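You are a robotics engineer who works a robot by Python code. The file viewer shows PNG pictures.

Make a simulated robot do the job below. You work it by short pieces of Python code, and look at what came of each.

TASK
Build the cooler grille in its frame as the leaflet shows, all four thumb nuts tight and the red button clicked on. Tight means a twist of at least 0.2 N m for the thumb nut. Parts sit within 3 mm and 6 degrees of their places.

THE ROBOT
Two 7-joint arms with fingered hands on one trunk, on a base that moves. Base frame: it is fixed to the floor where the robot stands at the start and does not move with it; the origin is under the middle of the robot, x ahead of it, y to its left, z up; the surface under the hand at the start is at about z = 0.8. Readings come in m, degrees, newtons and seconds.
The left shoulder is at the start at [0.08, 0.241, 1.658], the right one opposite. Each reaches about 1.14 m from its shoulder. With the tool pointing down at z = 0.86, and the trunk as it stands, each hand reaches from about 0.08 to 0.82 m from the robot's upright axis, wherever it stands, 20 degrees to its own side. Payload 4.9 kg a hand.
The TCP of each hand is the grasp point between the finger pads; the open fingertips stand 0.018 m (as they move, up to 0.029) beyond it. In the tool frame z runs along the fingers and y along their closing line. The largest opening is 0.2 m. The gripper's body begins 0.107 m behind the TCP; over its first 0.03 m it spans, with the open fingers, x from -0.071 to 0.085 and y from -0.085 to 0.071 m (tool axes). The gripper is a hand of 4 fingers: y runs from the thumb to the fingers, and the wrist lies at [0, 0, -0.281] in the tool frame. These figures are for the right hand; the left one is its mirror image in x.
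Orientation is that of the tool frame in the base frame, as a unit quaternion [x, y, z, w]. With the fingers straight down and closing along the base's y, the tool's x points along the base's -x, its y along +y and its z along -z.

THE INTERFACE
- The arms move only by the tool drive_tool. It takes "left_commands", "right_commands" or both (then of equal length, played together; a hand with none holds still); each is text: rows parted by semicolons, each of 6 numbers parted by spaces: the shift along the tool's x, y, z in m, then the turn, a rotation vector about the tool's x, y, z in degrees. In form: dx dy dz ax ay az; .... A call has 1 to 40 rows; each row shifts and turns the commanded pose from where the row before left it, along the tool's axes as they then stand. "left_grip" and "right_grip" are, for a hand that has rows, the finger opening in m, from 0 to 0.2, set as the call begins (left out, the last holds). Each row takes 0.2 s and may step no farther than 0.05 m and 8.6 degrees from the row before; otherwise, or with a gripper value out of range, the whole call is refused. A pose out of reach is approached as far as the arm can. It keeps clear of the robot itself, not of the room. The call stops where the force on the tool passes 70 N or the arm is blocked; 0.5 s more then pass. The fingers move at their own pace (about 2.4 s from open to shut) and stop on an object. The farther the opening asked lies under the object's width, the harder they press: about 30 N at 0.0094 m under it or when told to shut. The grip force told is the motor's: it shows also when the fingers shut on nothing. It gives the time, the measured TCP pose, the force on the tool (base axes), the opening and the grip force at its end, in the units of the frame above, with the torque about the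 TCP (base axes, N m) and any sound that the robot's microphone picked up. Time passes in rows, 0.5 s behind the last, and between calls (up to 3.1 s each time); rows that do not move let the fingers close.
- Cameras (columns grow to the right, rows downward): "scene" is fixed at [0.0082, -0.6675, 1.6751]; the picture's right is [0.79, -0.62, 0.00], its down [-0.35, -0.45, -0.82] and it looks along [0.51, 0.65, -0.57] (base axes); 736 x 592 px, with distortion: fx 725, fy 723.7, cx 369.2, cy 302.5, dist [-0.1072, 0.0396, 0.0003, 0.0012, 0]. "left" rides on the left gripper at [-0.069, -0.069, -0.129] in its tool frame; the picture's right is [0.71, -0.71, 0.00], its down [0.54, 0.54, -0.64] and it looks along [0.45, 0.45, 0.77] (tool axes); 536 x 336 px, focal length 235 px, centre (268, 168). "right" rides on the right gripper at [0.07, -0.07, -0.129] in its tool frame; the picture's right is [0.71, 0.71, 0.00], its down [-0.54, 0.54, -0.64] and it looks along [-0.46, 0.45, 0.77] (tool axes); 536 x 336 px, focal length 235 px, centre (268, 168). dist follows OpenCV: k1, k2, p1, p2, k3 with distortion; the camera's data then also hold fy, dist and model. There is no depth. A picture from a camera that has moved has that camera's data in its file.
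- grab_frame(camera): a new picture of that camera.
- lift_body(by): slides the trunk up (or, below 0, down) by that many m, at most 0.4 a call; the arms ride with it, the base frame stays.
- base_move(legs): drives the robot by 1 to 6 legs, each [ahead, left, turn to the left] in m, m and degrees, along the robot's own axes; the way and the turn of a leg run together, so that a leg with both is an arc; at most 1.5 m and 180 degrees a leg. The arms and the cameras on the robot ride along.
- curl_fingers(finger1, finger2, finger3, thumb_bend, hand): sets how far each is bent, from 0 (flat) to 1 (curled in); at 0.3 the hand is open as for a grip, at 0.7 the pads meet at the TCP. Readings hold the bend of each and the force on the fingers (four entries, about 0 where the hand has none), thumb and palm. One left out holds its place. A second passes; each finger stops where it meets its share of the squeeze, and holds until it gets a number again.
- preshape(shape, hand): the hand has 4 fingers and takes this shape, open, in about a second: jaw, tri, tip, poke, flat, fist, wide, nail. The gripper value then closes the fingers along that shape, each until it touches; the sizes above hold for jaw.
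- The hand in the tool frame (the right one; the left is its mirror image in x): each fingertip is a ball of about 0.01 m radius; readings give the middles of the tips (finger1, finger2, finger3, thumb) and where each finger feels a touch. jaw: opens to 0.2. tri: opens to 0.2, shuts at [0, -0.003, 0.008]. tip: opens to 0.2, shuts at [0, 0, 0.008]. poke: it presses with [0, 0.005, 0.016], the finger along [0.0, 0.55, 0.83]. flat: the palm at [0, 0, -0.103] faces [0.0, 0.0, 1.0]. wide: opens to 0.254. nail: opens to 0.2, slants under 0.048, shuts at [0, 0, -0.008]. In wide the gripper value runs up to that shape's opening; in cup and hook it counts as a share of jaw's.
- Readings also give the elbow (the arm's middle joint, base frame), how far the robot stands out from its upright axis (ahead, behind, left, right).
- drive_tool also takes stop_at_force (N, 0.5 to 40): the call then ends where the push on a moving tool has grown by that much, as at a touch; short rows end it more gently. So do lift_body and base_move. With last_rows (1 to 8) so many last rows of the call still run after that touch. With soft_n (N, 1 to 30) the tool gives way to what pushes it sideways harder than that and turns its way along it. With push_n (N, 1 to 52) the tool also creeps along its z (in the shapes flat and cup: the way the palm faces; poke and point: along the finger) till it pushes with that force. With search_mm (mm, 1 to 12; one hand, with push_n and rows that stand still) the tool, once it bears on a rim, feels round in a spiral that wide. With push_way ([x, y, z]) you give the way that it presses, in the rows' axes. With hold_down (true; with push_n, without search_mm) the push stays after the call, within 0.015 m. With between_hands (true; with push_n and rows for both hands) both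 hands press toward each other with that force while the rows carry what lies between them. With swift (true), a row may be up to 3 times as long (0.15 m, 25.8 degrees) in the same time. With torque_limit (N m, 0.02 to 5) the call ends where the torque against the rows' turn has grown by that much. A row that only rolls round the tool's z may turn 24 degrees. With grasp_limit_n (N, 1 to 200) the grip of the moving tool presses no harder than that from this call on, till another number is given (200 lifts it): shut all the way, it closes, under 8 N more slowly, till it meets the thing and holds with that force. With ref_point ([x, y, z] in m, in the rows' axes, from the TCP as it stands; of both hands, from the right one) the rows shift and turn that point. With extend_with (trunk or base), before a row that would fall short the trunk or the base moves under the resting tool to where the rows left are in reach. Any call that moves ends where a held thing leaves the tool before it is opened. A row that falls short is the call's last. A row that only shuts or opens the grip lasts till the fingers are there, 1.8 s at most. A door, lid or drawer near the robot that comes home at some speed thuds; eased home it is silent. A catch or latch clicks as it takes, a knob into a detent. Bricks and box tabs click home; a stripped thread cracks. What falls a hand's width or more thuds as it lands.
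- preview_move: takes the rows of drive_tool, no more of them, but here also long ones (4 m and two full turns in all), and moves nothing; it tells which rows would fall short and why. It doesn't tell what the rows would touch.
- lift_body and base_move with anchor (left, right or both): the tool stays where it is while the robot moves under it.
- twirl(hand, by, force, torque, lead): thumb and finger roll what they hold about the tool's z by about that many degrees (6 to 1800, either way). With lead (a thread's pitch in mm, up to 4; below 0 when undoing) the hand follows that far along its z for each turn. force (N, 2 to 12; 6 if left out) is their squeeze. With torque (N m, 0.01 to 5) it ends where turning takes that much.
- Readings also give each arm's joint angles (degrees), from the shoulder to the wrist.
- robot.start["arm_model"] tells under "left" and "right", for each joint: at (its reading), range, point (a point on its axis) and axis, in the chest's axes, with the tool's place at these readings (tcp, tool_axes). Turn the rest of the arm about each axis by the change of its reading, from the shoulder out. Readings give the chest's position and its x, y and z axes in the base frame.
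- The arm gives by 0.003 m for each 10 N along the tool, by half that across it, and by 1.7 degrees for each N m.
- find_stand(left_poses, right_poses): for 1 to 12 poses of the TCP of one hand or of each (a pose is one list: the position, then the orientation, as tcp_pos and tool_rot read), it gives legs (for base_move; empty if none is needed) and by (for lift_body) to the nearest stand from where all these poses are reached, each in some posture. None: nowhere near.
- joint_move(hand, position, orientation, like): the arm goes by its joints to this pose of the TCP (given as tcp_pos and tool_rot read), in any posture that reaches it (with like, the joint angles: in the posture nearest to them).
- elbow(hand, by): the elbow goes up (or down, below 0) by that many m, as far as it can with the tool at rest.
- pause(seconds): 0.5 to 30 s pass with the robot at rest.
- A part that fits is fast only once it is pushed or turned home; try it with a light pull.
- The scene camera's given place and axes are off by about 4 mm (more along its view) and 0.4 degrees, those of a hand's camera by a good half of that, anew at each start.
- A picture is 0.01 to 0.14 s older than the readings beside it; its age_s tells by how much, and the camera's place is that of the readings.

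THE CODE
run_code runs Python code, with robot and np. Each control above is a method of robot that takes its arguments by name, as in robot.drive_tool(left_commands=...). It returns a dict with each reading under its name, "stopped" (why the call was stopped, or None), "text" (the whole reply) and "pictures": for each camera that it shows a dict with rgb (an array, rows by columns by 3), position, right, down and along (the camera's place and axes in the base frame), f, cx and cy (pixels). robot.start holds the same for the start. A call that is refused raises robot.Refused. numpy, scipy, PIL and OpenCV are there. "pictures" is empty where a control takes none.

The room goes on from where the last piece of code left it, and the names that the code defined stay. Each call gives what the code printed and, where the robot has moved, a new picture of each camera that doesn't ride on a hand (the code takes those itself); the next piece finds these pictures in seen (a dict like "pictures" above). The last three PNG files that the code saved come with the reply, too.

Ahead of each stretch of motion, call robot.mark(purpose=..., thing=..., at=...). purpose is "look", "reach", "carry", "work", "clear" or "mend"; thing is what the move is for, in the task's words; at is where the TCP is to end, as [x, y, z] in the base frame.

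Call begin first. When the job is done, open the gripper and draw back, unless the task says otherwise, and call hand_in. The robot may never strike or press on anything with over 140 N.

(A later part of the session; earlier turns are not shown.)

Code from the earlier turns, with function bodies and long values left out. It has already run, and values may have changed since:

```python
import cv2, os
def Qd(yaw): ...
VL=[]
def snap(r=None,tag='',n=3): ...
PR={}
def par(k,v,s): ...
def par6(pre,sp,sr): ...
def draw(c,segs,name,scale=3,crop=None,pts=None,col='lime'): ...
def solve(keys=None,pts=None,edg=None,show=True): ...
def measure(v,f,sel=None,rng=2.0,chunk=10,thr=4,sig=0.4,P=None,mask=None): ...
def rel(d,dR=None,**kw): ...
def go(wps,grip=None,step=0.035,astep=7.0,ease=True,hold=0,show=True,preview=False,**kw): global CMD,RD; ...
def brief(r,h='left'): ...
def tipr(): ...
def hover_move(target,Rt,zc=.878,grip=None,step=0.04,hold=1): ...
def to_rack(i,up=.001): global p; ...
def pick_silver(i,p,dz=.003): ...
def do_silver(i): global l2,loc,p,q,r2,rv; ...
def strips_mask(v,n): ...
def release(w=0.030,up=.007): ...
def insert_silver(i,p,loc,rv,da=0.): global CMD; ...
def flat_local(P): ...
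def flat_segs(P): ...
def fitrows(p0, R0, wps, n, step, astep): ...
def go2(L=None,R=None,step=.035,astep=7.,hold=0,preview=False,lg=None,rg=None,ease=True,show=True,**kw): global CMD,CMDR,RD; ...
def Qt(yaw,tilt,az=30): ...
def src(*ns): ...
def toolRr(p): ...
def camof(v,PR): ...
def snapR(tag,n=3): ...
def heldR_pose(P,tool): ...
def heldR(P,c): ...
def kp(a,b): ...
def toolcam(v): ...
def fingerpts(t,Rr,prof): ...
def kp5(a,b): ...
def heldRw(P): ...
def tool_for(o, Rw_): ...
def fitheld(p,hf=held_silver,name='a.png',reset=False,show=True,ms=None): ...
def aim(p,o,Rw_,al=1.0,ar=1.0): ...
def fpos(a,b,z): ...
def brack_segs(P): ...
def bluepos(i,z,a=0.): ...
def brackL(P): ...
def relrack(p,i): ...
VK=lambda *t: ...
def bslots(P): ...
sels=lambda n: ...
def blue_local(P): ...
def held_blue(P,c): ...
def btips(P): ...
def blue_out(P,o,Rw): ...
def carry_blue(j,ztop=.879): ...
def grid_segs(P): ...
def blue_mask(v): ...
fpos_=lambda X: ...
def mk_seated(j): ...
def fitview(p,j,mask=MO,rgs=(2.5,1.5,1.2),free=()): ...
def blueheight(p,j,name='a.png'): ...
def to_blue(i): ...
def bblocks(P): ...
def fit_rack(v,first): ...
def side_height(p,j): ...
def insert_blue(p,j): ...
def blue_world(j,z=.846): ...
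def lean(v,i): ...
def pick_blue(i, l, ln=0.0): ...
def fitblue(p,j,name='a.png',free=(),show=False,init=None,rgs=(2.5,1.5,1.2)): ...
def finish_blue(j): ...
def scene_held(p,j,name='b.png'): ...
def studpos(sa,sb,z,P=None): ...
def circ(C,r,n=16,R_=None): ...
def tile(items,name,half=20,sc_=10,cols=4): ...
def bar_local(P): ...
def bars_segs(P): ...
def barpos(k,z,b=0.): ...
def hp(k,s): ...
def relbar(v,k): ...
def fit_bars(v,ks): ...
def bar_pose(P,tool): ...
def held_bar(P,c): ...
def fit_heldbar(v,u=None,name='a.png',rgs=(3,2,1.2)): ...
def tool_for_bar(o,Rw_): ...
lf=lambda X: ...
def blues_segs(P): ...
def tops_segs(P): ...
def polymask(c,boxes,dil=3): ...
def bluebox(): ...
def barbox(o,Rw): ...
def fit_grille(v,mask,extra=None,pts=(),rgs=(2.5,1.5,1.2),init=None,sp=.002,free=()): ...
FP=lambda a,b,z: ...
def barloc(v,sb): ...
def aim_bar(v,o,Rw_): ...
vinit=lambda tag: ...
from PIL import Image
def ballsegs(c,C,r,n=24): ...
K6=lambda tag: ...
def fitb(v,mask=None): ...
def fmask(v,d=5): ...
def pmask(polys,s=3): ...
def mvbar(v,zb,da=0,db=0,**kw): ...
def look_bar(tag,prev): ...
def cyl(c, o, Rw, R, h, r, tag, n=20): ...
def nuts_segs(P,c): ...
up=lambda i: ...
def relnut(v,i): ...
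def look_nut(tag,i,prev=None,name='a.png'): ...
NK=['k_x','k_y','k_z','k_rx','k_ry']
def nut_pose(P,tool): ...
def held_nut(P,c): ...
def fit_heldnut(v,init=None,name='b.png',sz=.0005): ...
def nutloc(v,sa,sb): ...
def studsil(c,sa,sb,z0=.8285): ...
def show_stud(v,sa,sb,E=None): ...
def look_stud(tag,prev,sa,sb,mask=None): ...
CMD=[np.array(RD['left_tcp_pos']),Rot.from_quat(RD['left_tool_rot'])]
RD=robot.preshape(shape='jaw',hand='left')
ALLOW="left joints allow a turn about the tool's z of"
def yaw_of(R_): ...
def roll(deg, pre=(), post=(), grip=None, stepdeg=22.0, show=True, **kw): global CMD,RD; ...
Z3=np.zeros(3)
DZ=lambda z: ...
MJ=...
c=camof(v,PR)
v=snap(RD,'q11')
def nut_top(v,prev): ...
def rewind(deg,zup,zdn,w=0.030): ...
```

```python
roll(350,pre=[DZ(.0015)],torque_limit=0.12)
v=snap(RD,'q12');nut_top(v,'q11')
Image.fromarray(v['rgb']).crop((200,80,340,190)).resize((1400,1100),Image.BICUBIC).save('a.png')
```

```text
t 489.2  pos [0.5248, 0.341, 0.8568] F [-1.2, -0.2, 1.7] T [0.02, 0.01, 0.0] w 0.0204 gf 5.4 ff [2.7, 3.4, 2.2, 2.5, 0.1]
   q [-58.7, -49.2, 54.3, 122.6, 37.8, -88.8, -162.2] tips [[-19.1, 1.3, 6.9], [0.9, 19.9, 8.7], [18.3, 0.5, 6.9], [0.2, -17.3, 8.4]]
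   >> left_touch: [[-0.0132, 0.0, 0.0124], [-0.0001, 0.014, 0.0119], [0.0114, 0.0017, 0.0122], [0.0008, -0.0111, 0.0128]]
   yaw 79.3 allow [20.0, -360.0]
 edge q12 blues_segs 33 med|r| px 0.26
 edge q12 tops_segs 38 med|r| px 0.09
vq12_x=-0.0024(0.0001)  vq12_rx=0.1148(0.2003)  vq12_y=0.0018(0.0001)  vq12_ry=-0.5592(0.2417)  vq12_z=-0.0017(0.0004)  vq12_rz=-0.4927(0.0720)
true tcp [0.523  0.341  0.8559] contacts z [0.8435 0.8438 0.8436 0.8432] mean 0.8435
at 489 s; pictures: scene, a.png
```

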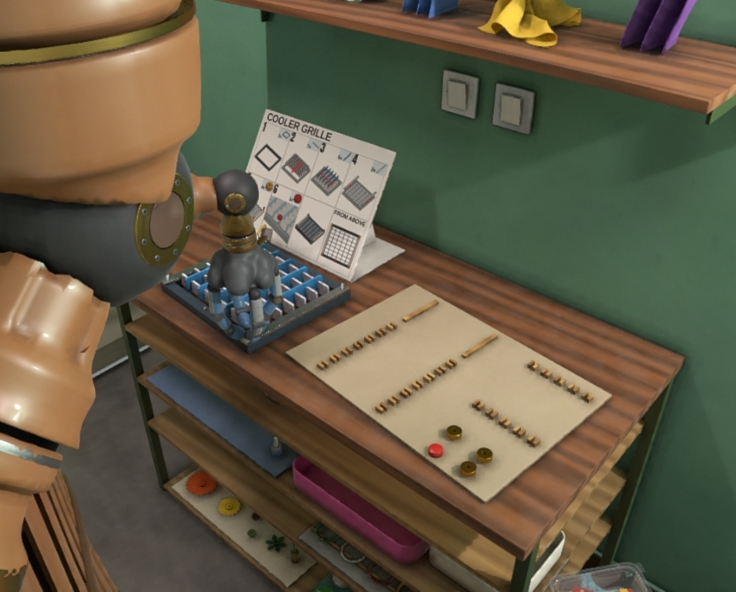

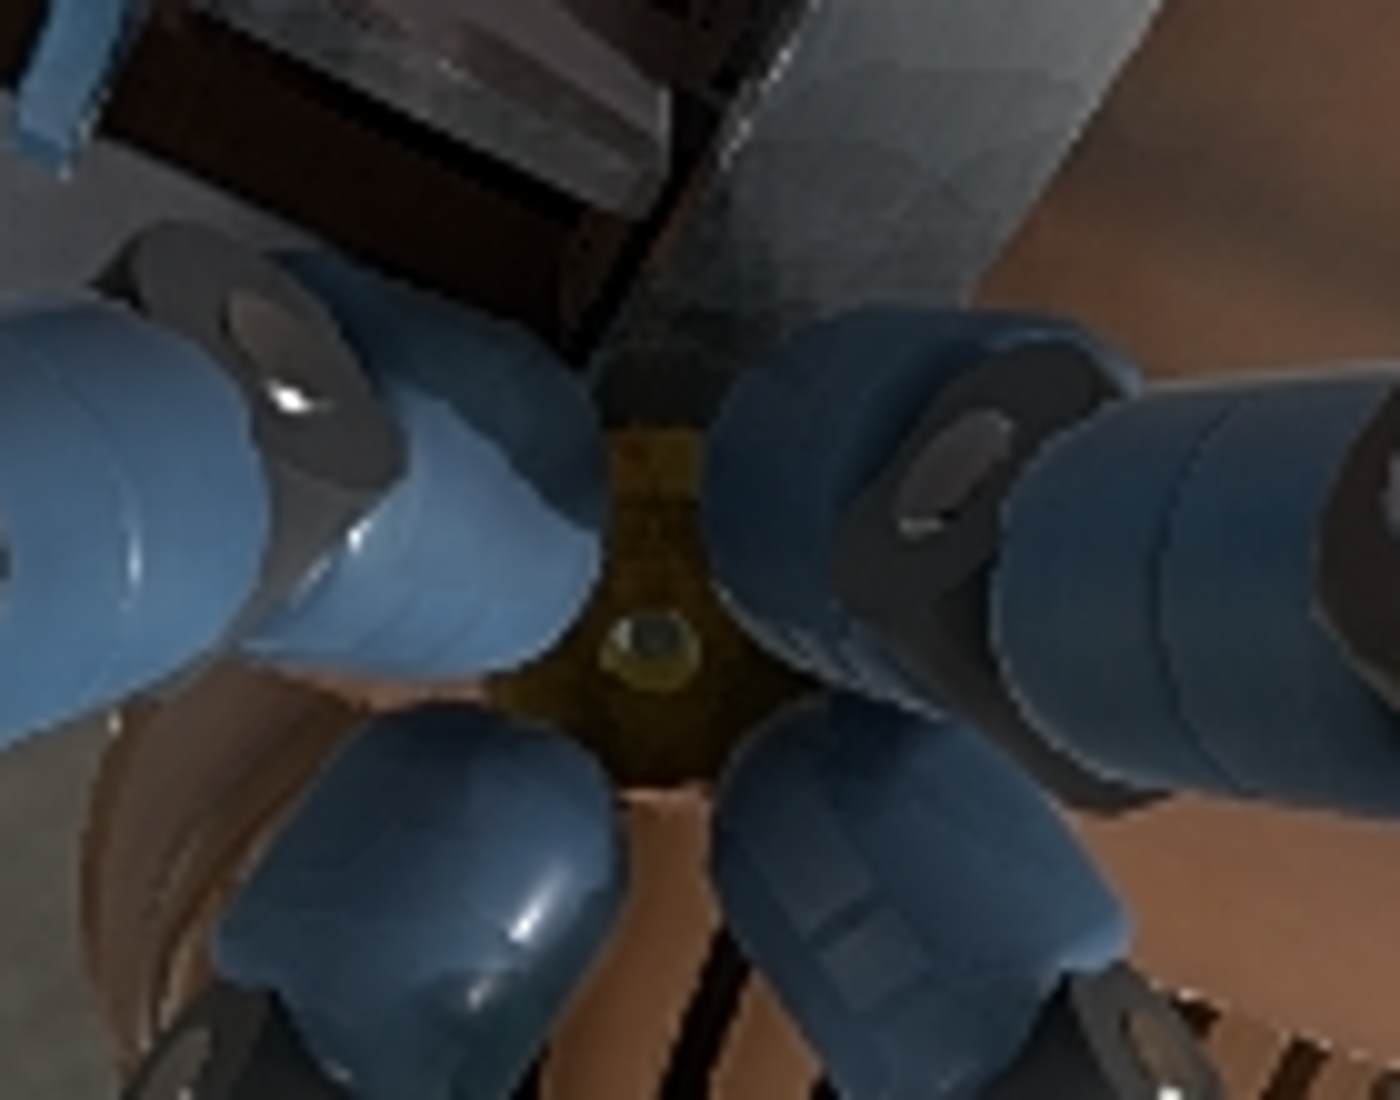

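```python
rewind(350,0.8635,0.8552)
rel([0,0,0],grip=0.012,hold=3,grasp_limit_n=10)
roll(350,pre=[DZ(.0015)],torque_limit=0.12)
v=snap(RD,'q13');nut_top(v,'q12')
Image.fromarray(v['rgb']).crop((200,80,340,190)).resize((1400,1100),Image.BICUBIC).save('a.png')
```

```text
t 493.7  pos [0.525, 0.34, 0.8544] F [-0.2, 0.3, 0.2] T [0.01, 0.01, -0.03] w 0.0295 gf 0.1 ff [0.0, 0.0, 0.1, 0.0, 0.0]
   q [24.0, -14.2, 11.6, 121.9, 3.0, -108.4, 138.3] tips [[-24.6, 1.7, 7.6], [-0.2, 24.8, 7.8], [23.7, 0.6, 7.6], [0.2, -24.7, 8.5]]
   yaw 69.6 allow [360.0, -40.0]
t 495.3  pos [0.5247, 0.3402, 0.8542] F [-0.9, 0.0, -1.0] T [0.02, 0.0, 0.02] w 0.0215 gf 10.2 ff [9.2, 10.6, 7.3, 8.2, 0.0]
   q [24.0, -14.2, 11.6, 121.9, 2.9, -108.3, 138.2] tips [[-20.1, -0.7, 8.6], [-0.1, 21.2, 8.2], [19.4, -1.4, 6.7], [0.2, -18.4, 7.6]]
   >> left_touch: [[-0.0142, 0.0011, 0.0087], [-0.0008, 0.0143, 0.0094], [0.0122, 0.0024, 0.0081], [0.0002, -0.0119, 0.0087]]
   err mm [ 1.3 -1.  -1. ] deg [-0.17  0.44 -0.36]
t 499.4  pos [0.523, 0.341, 0.8599] F [-5.6, 0.0, 5.8] T [0.03, 0.09, 0.04] w 0.0211 gf 6.3 ff [3.5, 4.2, 2.2, 0.3, 0.0]
   q [-59.0, -49.5, 54.5, 122.6, 38.5, -88.8, -162.3] tips [[-15.9, 2.6, 5.9], [0.6, 17.0, 6.8], [16.3, -0.4, 6.4], [-0.1, -15.6, 5.4]]
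   >> left_touch: [[-0.0118, 0.0009, 0.0153], [0.0003, 0.0129, 0.0143], [0.0108, 0.0007, 0.0136], [0.0003, -0.012, 0.0139]]
   yaw 79.1 allow [20.0, -360.0]
 edge q13 blues_segs 32 med|r| px 0.27
 edge q13 tops_segs 41 med|r| px 0.08
vq13_x=-0.0021(0.0001)  vq13_rx=0.0891(0.1970)  vq13_y=0.0019(0.0001)  vq13_ry=-0.5886(0.2422)  vq13_z=-0.0029(0.0004)  vq13_rz=-0.2247(0.0723)
true tcp [0.5217 0.3415 0.8566] contacts z [0.8413 0.8422 0.843  0.8428] mean 0.8423
at 499 s; pictures: scene, a.png
```

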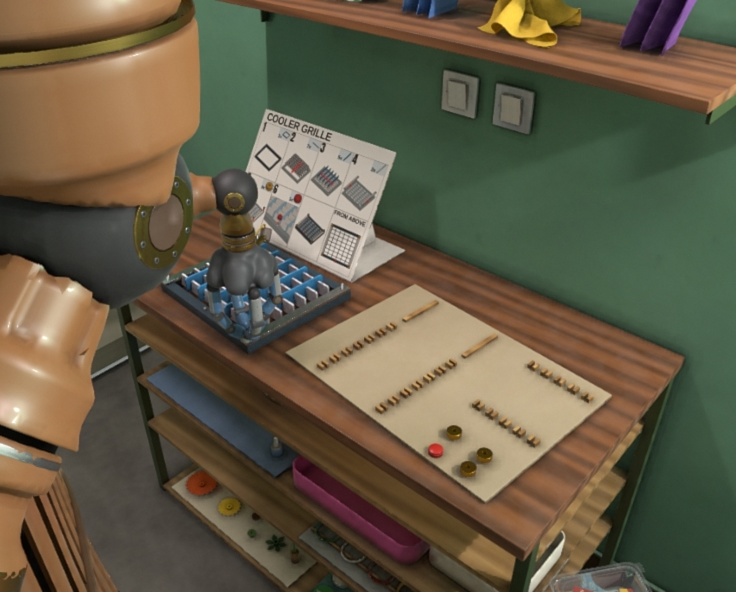

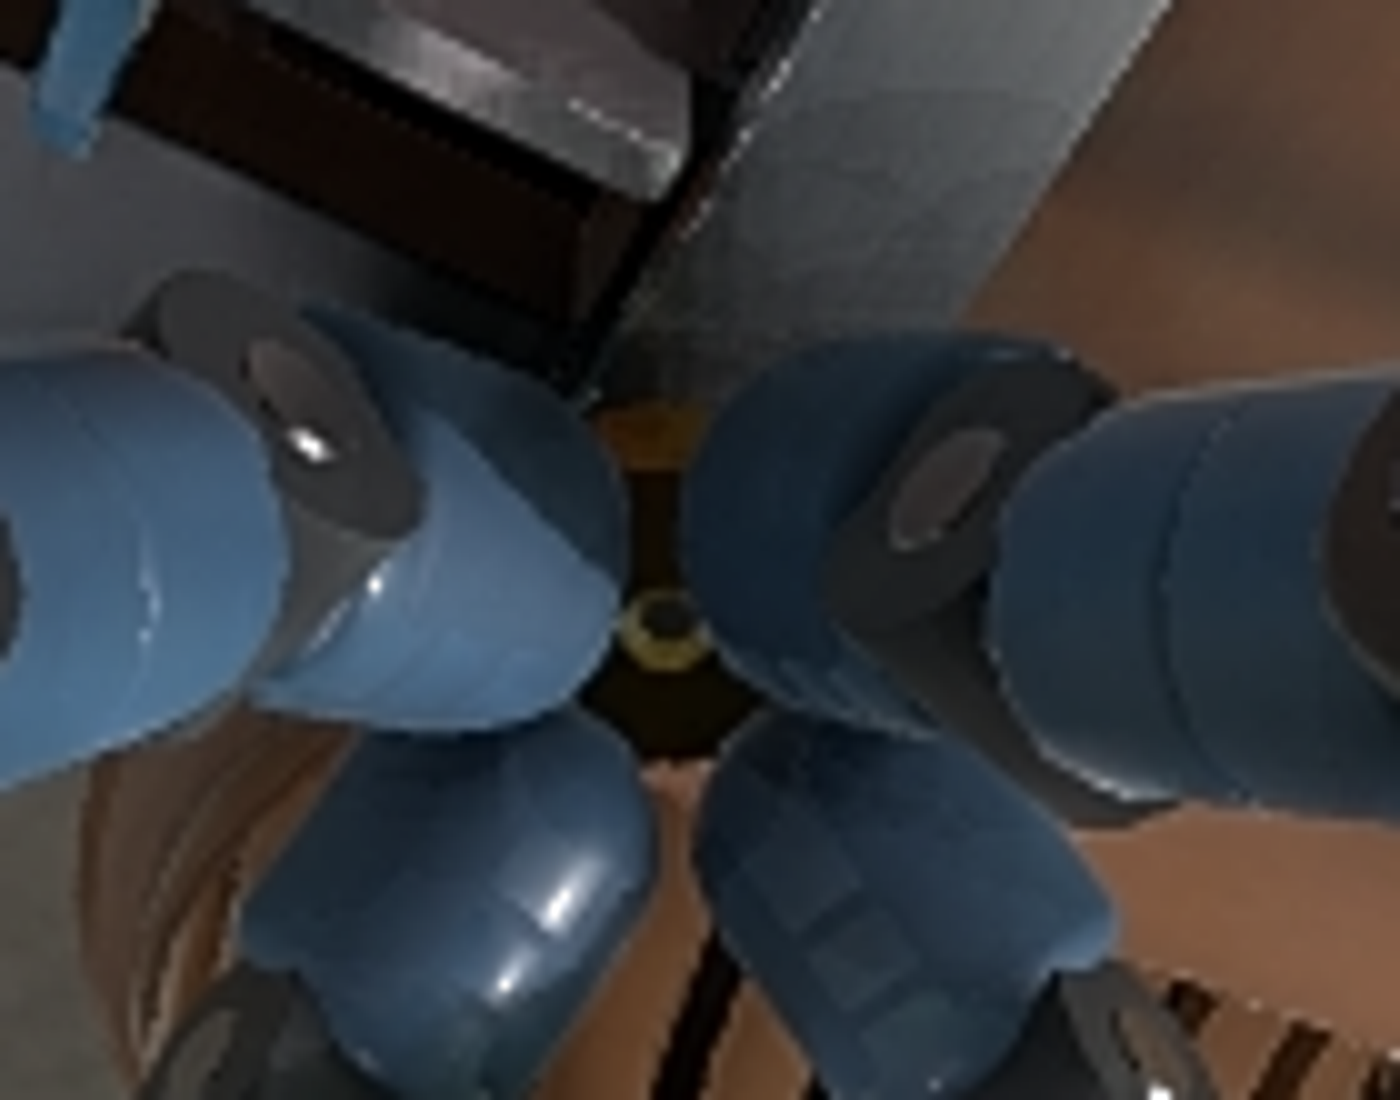

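```python
rewind(111,0.8625,0.8535,w=0.029)
v=snap(RD,'q14');par6('vq14_',.002,.25);fit_grille(v,MJ,None,init=vinit('q6'),rgs=(4,2.5,1.5,1.2));print(camof(v,PR)['tool'][0])
Image.fromarray(v['rgb']).crop((200,80,340,190)).resize((1400,1100),Image.BICUBIC).save('a.png')
```

```text
t 502.0  pos [0.5248, 0.34, 0.8531] F [0.3, -0.6, 0.3] T [0.04, 0.02, 0.02] w 0.0273 gf 0.1 ff [0.0, 0.0, 0.0, 0.0, 0.1]
   q [-27.3, -25.1, 47.9, 121.8, 19.0, -103.6, -79.5] tips [[-23.7, -0.4, 8.4], [0.1, 23.5, 8.3], [24.3, 0.4, 8.0], [0.0, -24.0, 9.0]]
   yaw -169.2 allow [130.0, -280.0]
 edge q14 blues_segs 21 med|r| px 0.05
 edge q14 tops_segs 87 med|r| px 0.13
vq14_x=-0.0032(0.0002)  vq14_rx=-0.2057(0.1699)  vq14_y=0.0017(0.0002)  vq14_ry=-0.1189(0.0716)  vq14_z=-0.0020(0.0005)  vq14_rz=-0.5164(0.0656)
[0.52290103 0.34189029 0.85115993]
at 502 s; pictures: scene, a.png
```

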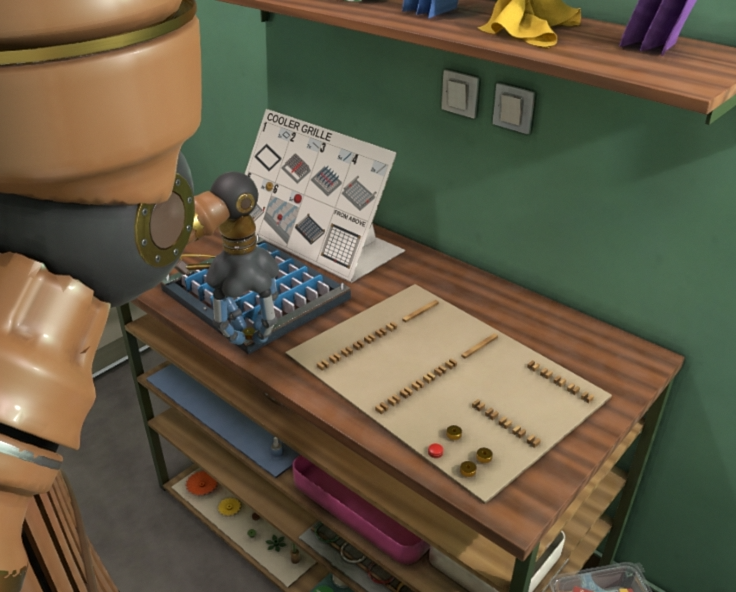

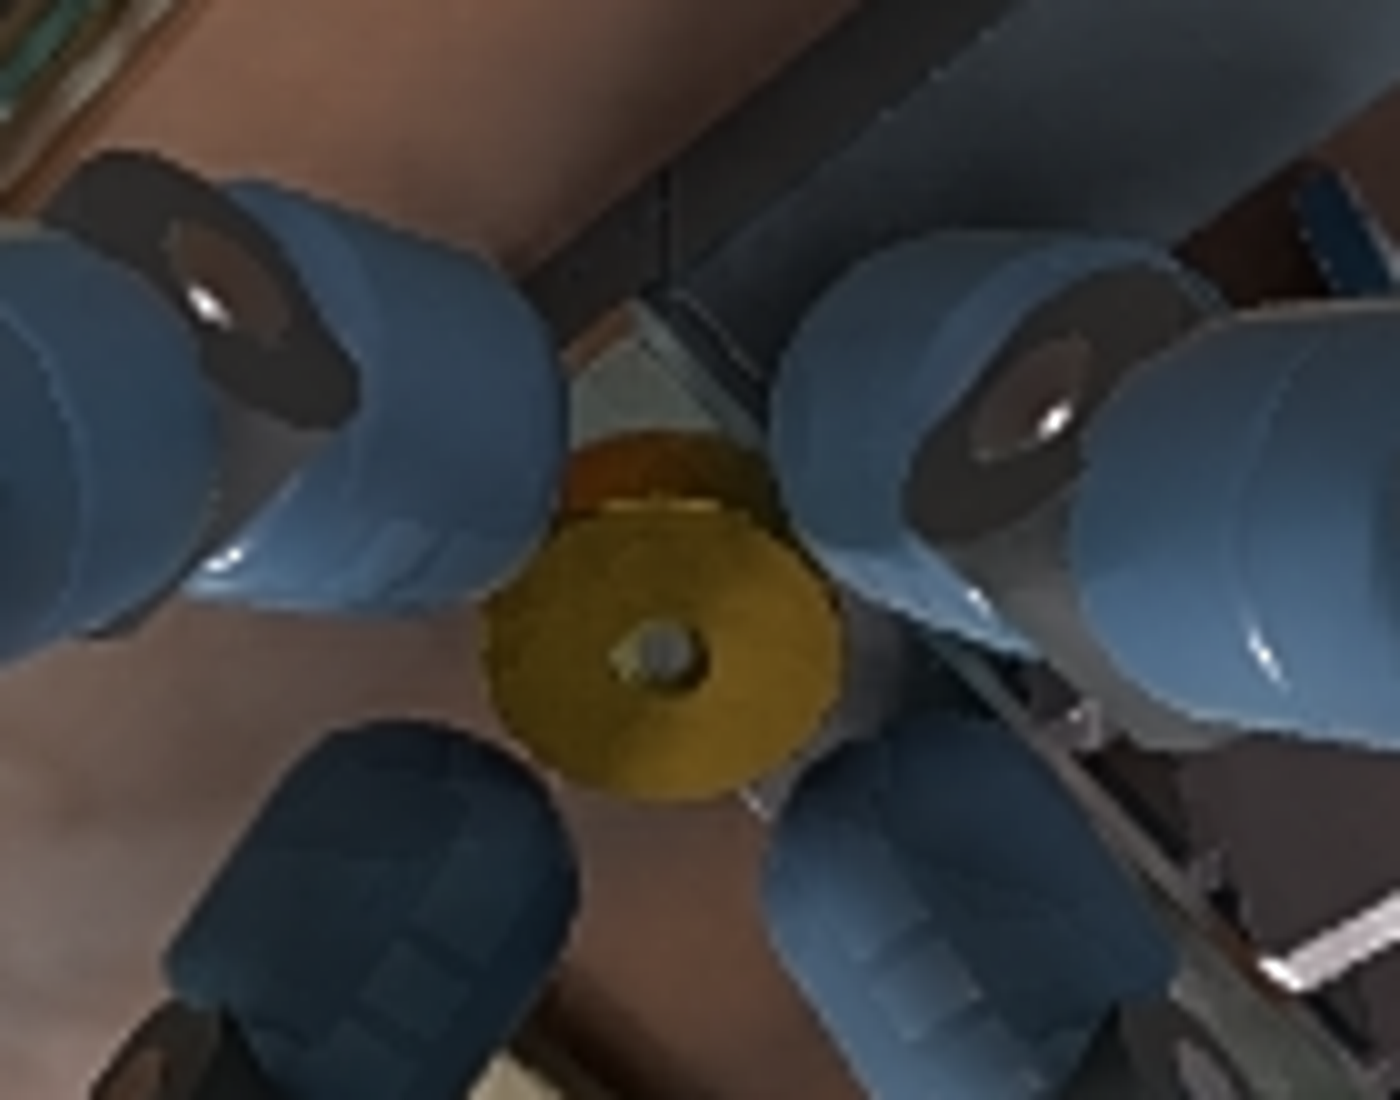

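```python
rel([-.0005,.0003,-.0015],grip=0.010,hold=3,grasp_limit_n=16)
roll(45,stepdeg=3,torque_limit=0.30)
r2=robot.pause(seconds=0.5);brief(r2)
```

```text
t 503.3  pos [0.5239, 0.3405, 0.8509] F [0.2, 0.7, 0.2] T [0.02, 0.01, -0.06] w 0.0188 gf 15.5 ff [12.1, 12.6, 10.7, 14.1, 0.0]
   q [-27.3, -25.2, 47.8, 121.7, 19.0, -103.4, -79.6] tips [[-20.3, -0.9, 7.7], [-0.2, 18.7, 8.6], [19.1, 0.1, 7.1], [0.2, -19.1, 8.8]]
   >> left_touch: [[-0.0126, 0.0015, 0.0075], [0.0016, 0.013, 0.0076], [0.0124, -0.0007, 0.0067], [-0.0019, -0.0114, 0.0073]]
   err mm [ 1.  -1.  -1.1] deg [-0.02  0.23 -0.33]
t 508.2  pos [0.5241, 0.3404, 0.8505] F [-1.3, -1.7, 0.6] T [0.0, 0.04, 0.3] w 0.0192 gf 16.2 ff [14.5, 16.5, 14.2, 15.3, 0.1]
   q [-41.1, -33.2, 53.3, 121.4, 26.6, -99.2, -113.6] tips [[-19.0, 0.7, 8.7], [1.0, 19.2, 7.6], [17.2, 0.6, 7.5], [-0.3, -17.3, 7.1]]
   >> left_touch: [[-0.0124, 0.0009, 0.0079], [0.0, 0.0133, 0.0083], [0.0123, 0.0, 0.0066], [0.0007, -0.0102, 0.0073]]
   yaw 146.2 allow [90.0, -320.0]
t 508.7  pos [0.5241, 0.3404, 0.8505] F [-1.8, -2.8, 0.4] T [-0.03, 0.01, 0.29] w 0.0192 gf 15.6 ff [14.7, 16.6, 14.0, 15.3, 0.0]
   q [-41.0, -33.2, 53.3, 121.4, 26.6, -99.2, -113.6] tips [[-19.0, 0.7, 8.7], [1.0, 19.2, 7.6], [17.2, 0.6, 7.5], [-0.3, -17.3, 7.1]]
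   >> left_touch: [[-0.0124, -0.0002, 0.0085], [-0.0003, 0.0124, 0.008], [0.0116, -0.0003, 0.0063], [-0.0001, -0.0116, 0.0077]]
at 509 s; pictures: scene
```

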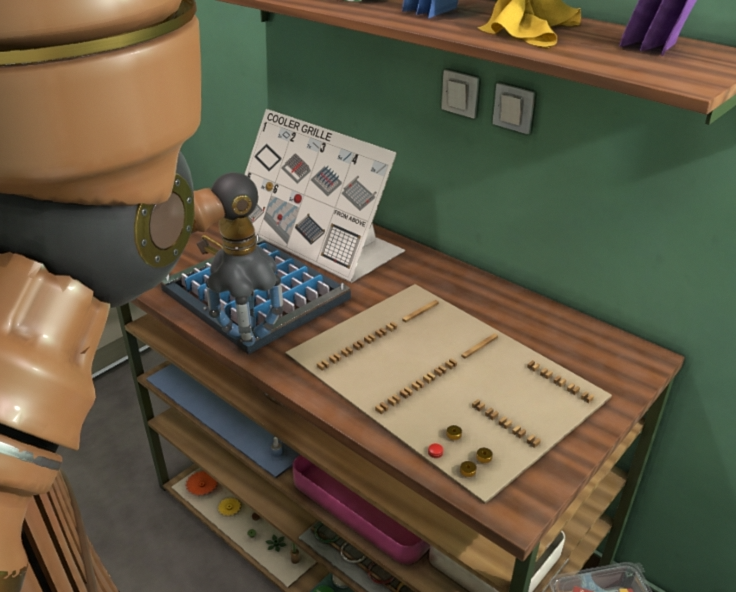

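```python
UL=[1,2,3]
robot.mark(purpose='clear',thing='first thumb nut',at=[0.524,0.340,0.875])
roll(0,pre=[Z3,DZ(.002),DZ(.005),DZ(.009)],grip=0.029,grasp_limit_n=200)
def yawpath(pts,y0,y1,n=4):
    # waypoints with the yaw spread evenly along the way, so turns over 180 degrees keep their sense
    P=np.array([CMD[0]]+[np.array(p,float) for p in pts]);s=np.r_[0,np.cumsum(np.linalg.norm(np.diff(P,axis=0),axis=1))];s/=s[-1]
    ts=np.unique(np.r_[s[1:],np.linspace(0,1,n+1)[1:]].round(6))
    return [(np.array([np.interp(t,s,P[:,k]) for k in range(3)]),Qd(y0+(y1-y0)*t)) for t in ts]
P1=np.array([PR['u1_x']+.0015,PR['u1_y'],0.852])
robot.mark(purpose='reach',thing='second thumb nut',at=[0.664,-0.083,0.828])
wps=yawpath([[0.53,0.31,0.876],[0.645,-0.03,0.868],P1],-214,-36)
go(wps,preview=True,astep=8.3)
if max(RD['left_finger forces'])<.5: go(wps,grip=0.038,astep=8.3)
fmask0=fmask
v,d=look_nut('r1',1,'q2')
```

```text
t 510.5  pos [0.525, 0.3416, 0.8663] F [0.0, 0.7, -0.6] T [0.02, 0.03, -0.01] w 0.0293 gf 0.0 ff [0.0, 0.0, 0.0, 0.0, 0.1]
   q [-41.3, -33.4, 54.2, 123.5, 27.2, -101.1, -113.6] tips [[-24.7, -0.9, 8.3], [0.2, 24.8, 7.9], [24.2, -0.1, 7.8], [-0.3, -23.7, 8.5]]
   yaw 145.7 allow [90.0, -320.0]
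every row is in reach
left fingertips at the last pose, as now bent (base frame): [[0.682, -0.098, 0.843], [0.678, -0.064, 0.843], [0.643, -0.07, 0.843], [0.648, -0.104, 0.843]]
t 516.1  pos [0.6635, -0.0842, 0.852] F [-0.3, -0.2, 1.1] T [0.02, 0.01, 0.01] w 0.0378 gf 0.1 ff [0.0, 0.1, 0.1, 0.1, 0.0]
   q [-34.7, 10.0, 17.8, 96.7, -3.1, -106.1, 82.7] tips [[-27.5, 0.2, 7.5], [0.0, 27.5, 7.5], [29.4, -0.4, 8.1], [0.6, -29.1, 8.8]]
   err mm [-0.9 -1.7  0. ] deg [ 0.    0.   -0.62]
 edge r1 nuts_segs 70 med|r| px 0.12
vr1_x=-0.0004(0.0001)  vr1_rx=0.1202(0.0859)  vr1_y=-0.0009(0.0001)  vr1_ry=0.0309(0.0952)  vr1_z=-0.0024(0.0001)  vr1_rz=-0.0339(0.0529)
nut top in tool mm [ 0.97  1.39 28.54] tilt [-0.0013  0.0024]
at 516 s; pictures: scene, a.png
```

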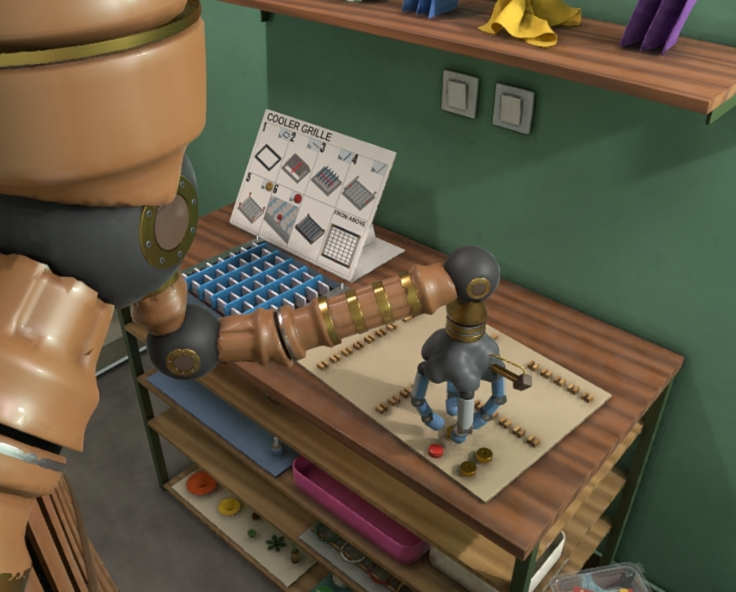

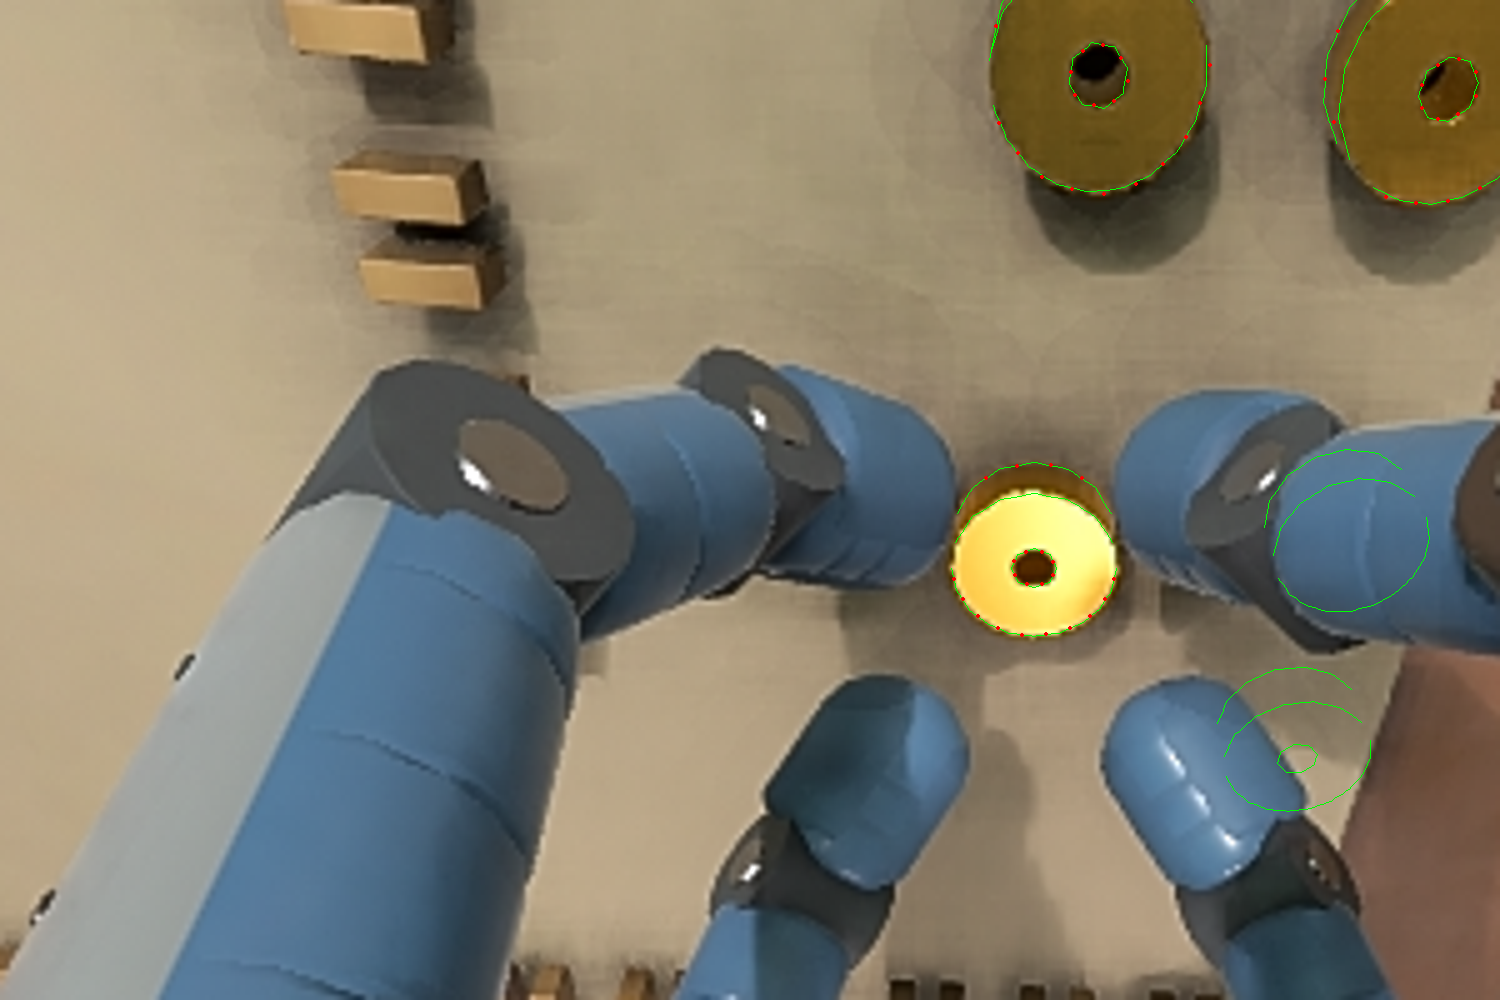

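```python
rel([d[0],d[1],d[2]+.0068],step=.009)
rel([0,0,0],grip=0.014,hold=4,grasp_limit_n=7)
```

```text
t 517.2  pos [0.6627, -0.0821, 0.8305] F [0.1, 0.8, -0.2] T [-0.03, 0.03, 0.03] w 0.0378 gf 0.1 ff [0.1, 0.1, 0.0, 0.1, 0.0]
   q [-34.6, 9.4, 17.8, 94.4, -2.9, -103.3, 82.8] tips [[-27.5, 0.2, 7.5], [0.0, 27.5, 7.5], [29.4, -0.4, 8.1], [0.6, -29.1, 8.8]]
   err mm [-1.7 -1.4  0.2] deg [ 0.11 -0.04 -0.62]
t 519.2  pos [0.6626, -0.082, 0.8306] F [0.8, 1.0, 0.1] T [0.0, -0.02, -0.03] w 0.0265 gf 7.3 ff [5.0, 3.7, 4.8, 3.3, 0.0]
   q [-34.6, 9.4, 17.8, 94.4, -2.8, -103.3, 82.7] tips [[-20.2, 0.1, 6.3], [0.6, 19.1, 6.0], [20.1, 0.2, 6.5], [0.8, -20.2, 5.9]]
   >> left_touch: [[-0.012, 0.0001, 0.0067], [-0.0015, 0.0118, 0.0056], [0.0122, 0.0, 0.0065], [0.0006, -0.0123, 0.0071]]
   err mm [-1.8 -1.3  0.3] deg [ 0.11 -0.04 -0.62]
at 519 s; pictures: scene
```

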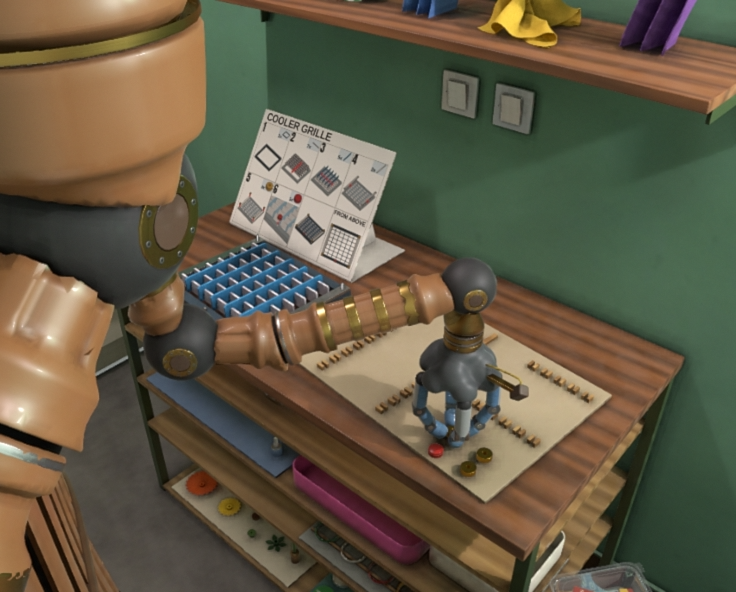

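```python
S=studpos(1,-1,0);T=np.r_[S[:2]+[.002,-.001],0.876]
robot.mark(purpose='carry',thing='second thumb nut',at=list(T.round(3)))
rel([0,0,.02],step=.008)
wps=yawpath([[0.675,-0.04,0.872],[0.755,0.32,0.880],T],-36,100)
go(wps,preview=True,astep=8)
if min(RD['left_finger forces'][:3])>1:
    go(wps,astep=7.5);print(RD.get(ALLOW))
v=snap(RD,'r2');par6('vr2_',.002,.25);Image.fromarray(v['rgb']).resize((1608,1008),Image.LANCZOS).save('a.png')
```

```text
t 520.4  pos [0.6618, -0.0821, 0.8493] F [-0.4, 0.6, -0.5] T [0.0, 0.0, 0.02] w 0.0265 gf 7.0 ff [5.2, 3.6, 4.9, 3.4, 0.0]
   q [-34.4, 9.8, 17.7, 96.7, -3.0, -105.9, 82.6] tips [[-20.2, 0.1, 6.3], [0.6, 19.1, 6.0], [20.1, 0.2, 6.5], [0.8, -20.2, 5.9]]
   >> left_touch: [[-0.0117, 0.0, 0.0074], [-0.0008, 0.0116, 0.0061], [0.0112, 0.0, 0.0069], [0.0003, -0.0122, 0.0068]]
   err mm [-2.6 -1.4 -1. ] deg [ 0.    0.   -0.62]
every row is in reach
left fingertips at the last pose, as now bent (base frame): [[0.767, 0.384, 0.868], [0.751, 0.361, 0.869], [0.774, 0.344, 0.868], [0.79, 0.368, 0.868]]
t 524.9  pos [0.7695, 0.3654, 0.874] F [0.7, 0.0, -1.1] T [0.04, -0.02, 0.02] w 0.0263 gf 6.9 ff [5.6, 3.2, 4.6, 2.8, 0.1]
   q [-8.0, 22.8, 51.0, 90.6, -18.0, -104.5, 157.2] tips [[-18.3, -0.5, 6.2], [0.6, 19.1, 6.0], [20.1, 0.2, 6.5], [0.8, -20.2, 5.9]]
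   >> left_touch: [[-0.0118, 0.0002, 0.0058], [-0.0003, 0.0124, 0.0064], [0.0117, 0.0001, 0.0073], [-0.0005, -0.0119, 0.0074]]
   err mm [ 0.5 -1.3 -2. ] deg [ 0.01 -0.16 -0.34]
[350.0, -50.0]
at 525 s; pictures: scene, a.png
```

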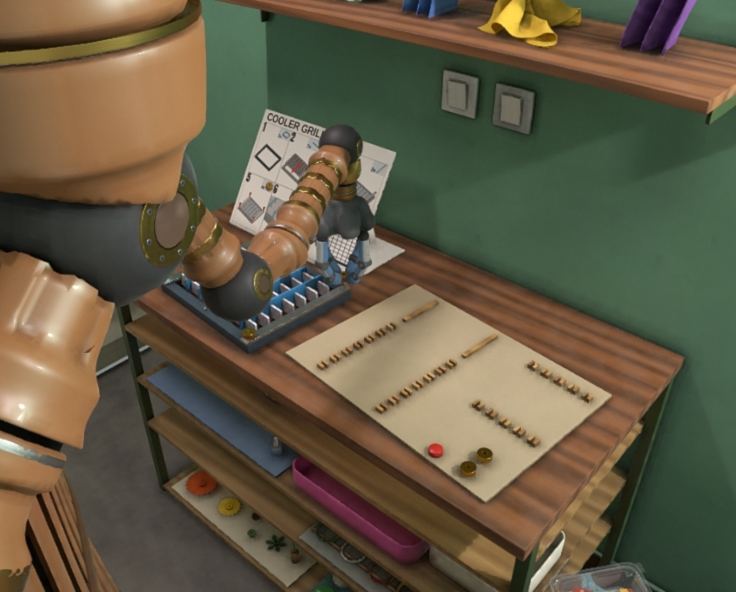

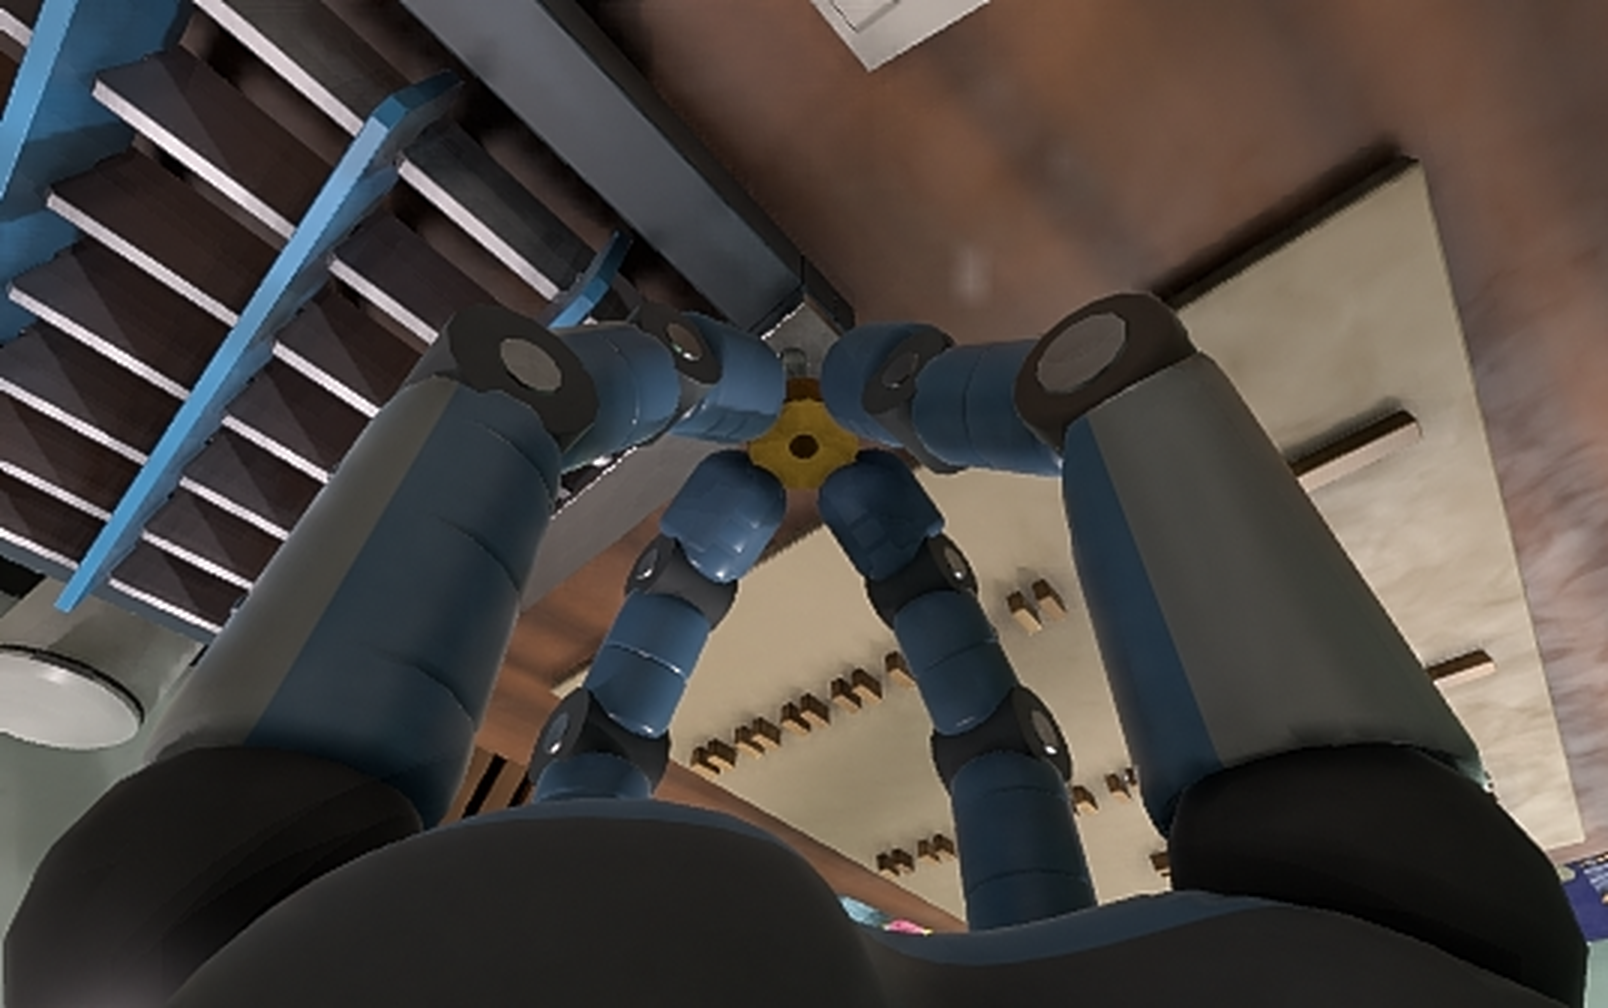

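```python
MJ2=pmask([[(0,1008),(0,880),(140,750),(390,390),(440,310),(490,295),(560,318),(630,295),(700,305),(770,330),(790,370),(815,370),(830,330),(880,312),(960,322),(1030,325),(1070,290),(1140,283),(1200,345),(1500,760),(1608,880),(1608,1008)]])
def fit_heldnut4(v,init=None,name=None,sz=.0006):
    if init is not None:
        for k,x,s in zip(NK,init,(.001,.001,sz,1.5,1.5)): par(k,x,s);PR[k]=x
    im=v['rgb'].astype(int);m=((im[...,2]-im[...,0]>12)&(im[...,2]>im[...,1])).astype(np.uint8);m=1-cv2.dilate(m,np.ones((2,2),np.uint8))
    for rg in(2,1.5,1.2):
        E=[measure(v,held_nut,lambda n:n in'tbh',rng=rg,thr=3,mask=m,sig=.3)];sd=solve(NK,[],E,show=rg==1.2)
    print('held',[round(PR[k]*(1e3 if len(k)==3 else 1),2) for k in NK]);c=camof(v,PR)
    if name: draw(c,held_nut(PR,c)[1],name,12,(230,110,310,180),E[0][4])
fit_heldnut4(v,[0,0,.0058,0,0],'c.png')
E=fit_grille(v,MJ2,None,init=vinit('q9'),rgs=(5,3,1.5,1.2));d=nutloc(v,1,-1);show_stud(v,1,-1,E)
```

```text
edge r2 held_nut 17 med|r| px 0.09
held [np.float64(0.22), np.float64(-0.32), np.float64(5.89), np.float64(-0.57), np.float64(-0.76)]
 edge r2 blues_segs 26 med|r| px 0.08
 edge r2 tops_segs 65 med|r| px 0.09
vr2_x=-0.0013(0.0003)  vr2_rx=-0.1326(0.1251)  vr2_y=0.0006(0.0002)  vr2_ry=0.3733(0.1342)  vr2_z=-0.0026(0.0007)  vr2_rz=-0.5761(0.0533)  vr2_37_x=0.0000(0.0004)  vr2_37_rx=0.0000(0.0800)  vr2_37_y=0.0000(0.0004)  vr2_37_ry=0.0000(0.0800)  vr2_37_z=0.0000(0.0004)  vr2_37_rz=0.0000(0.0800)
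nut foot - stud top mm (world) [ 2.74 -3.31  9.15] nut axis [ 0.9 -0.6] tool axis [0.26 0.09]
at 525 s; pictures: c.png, b.png, a.png
```

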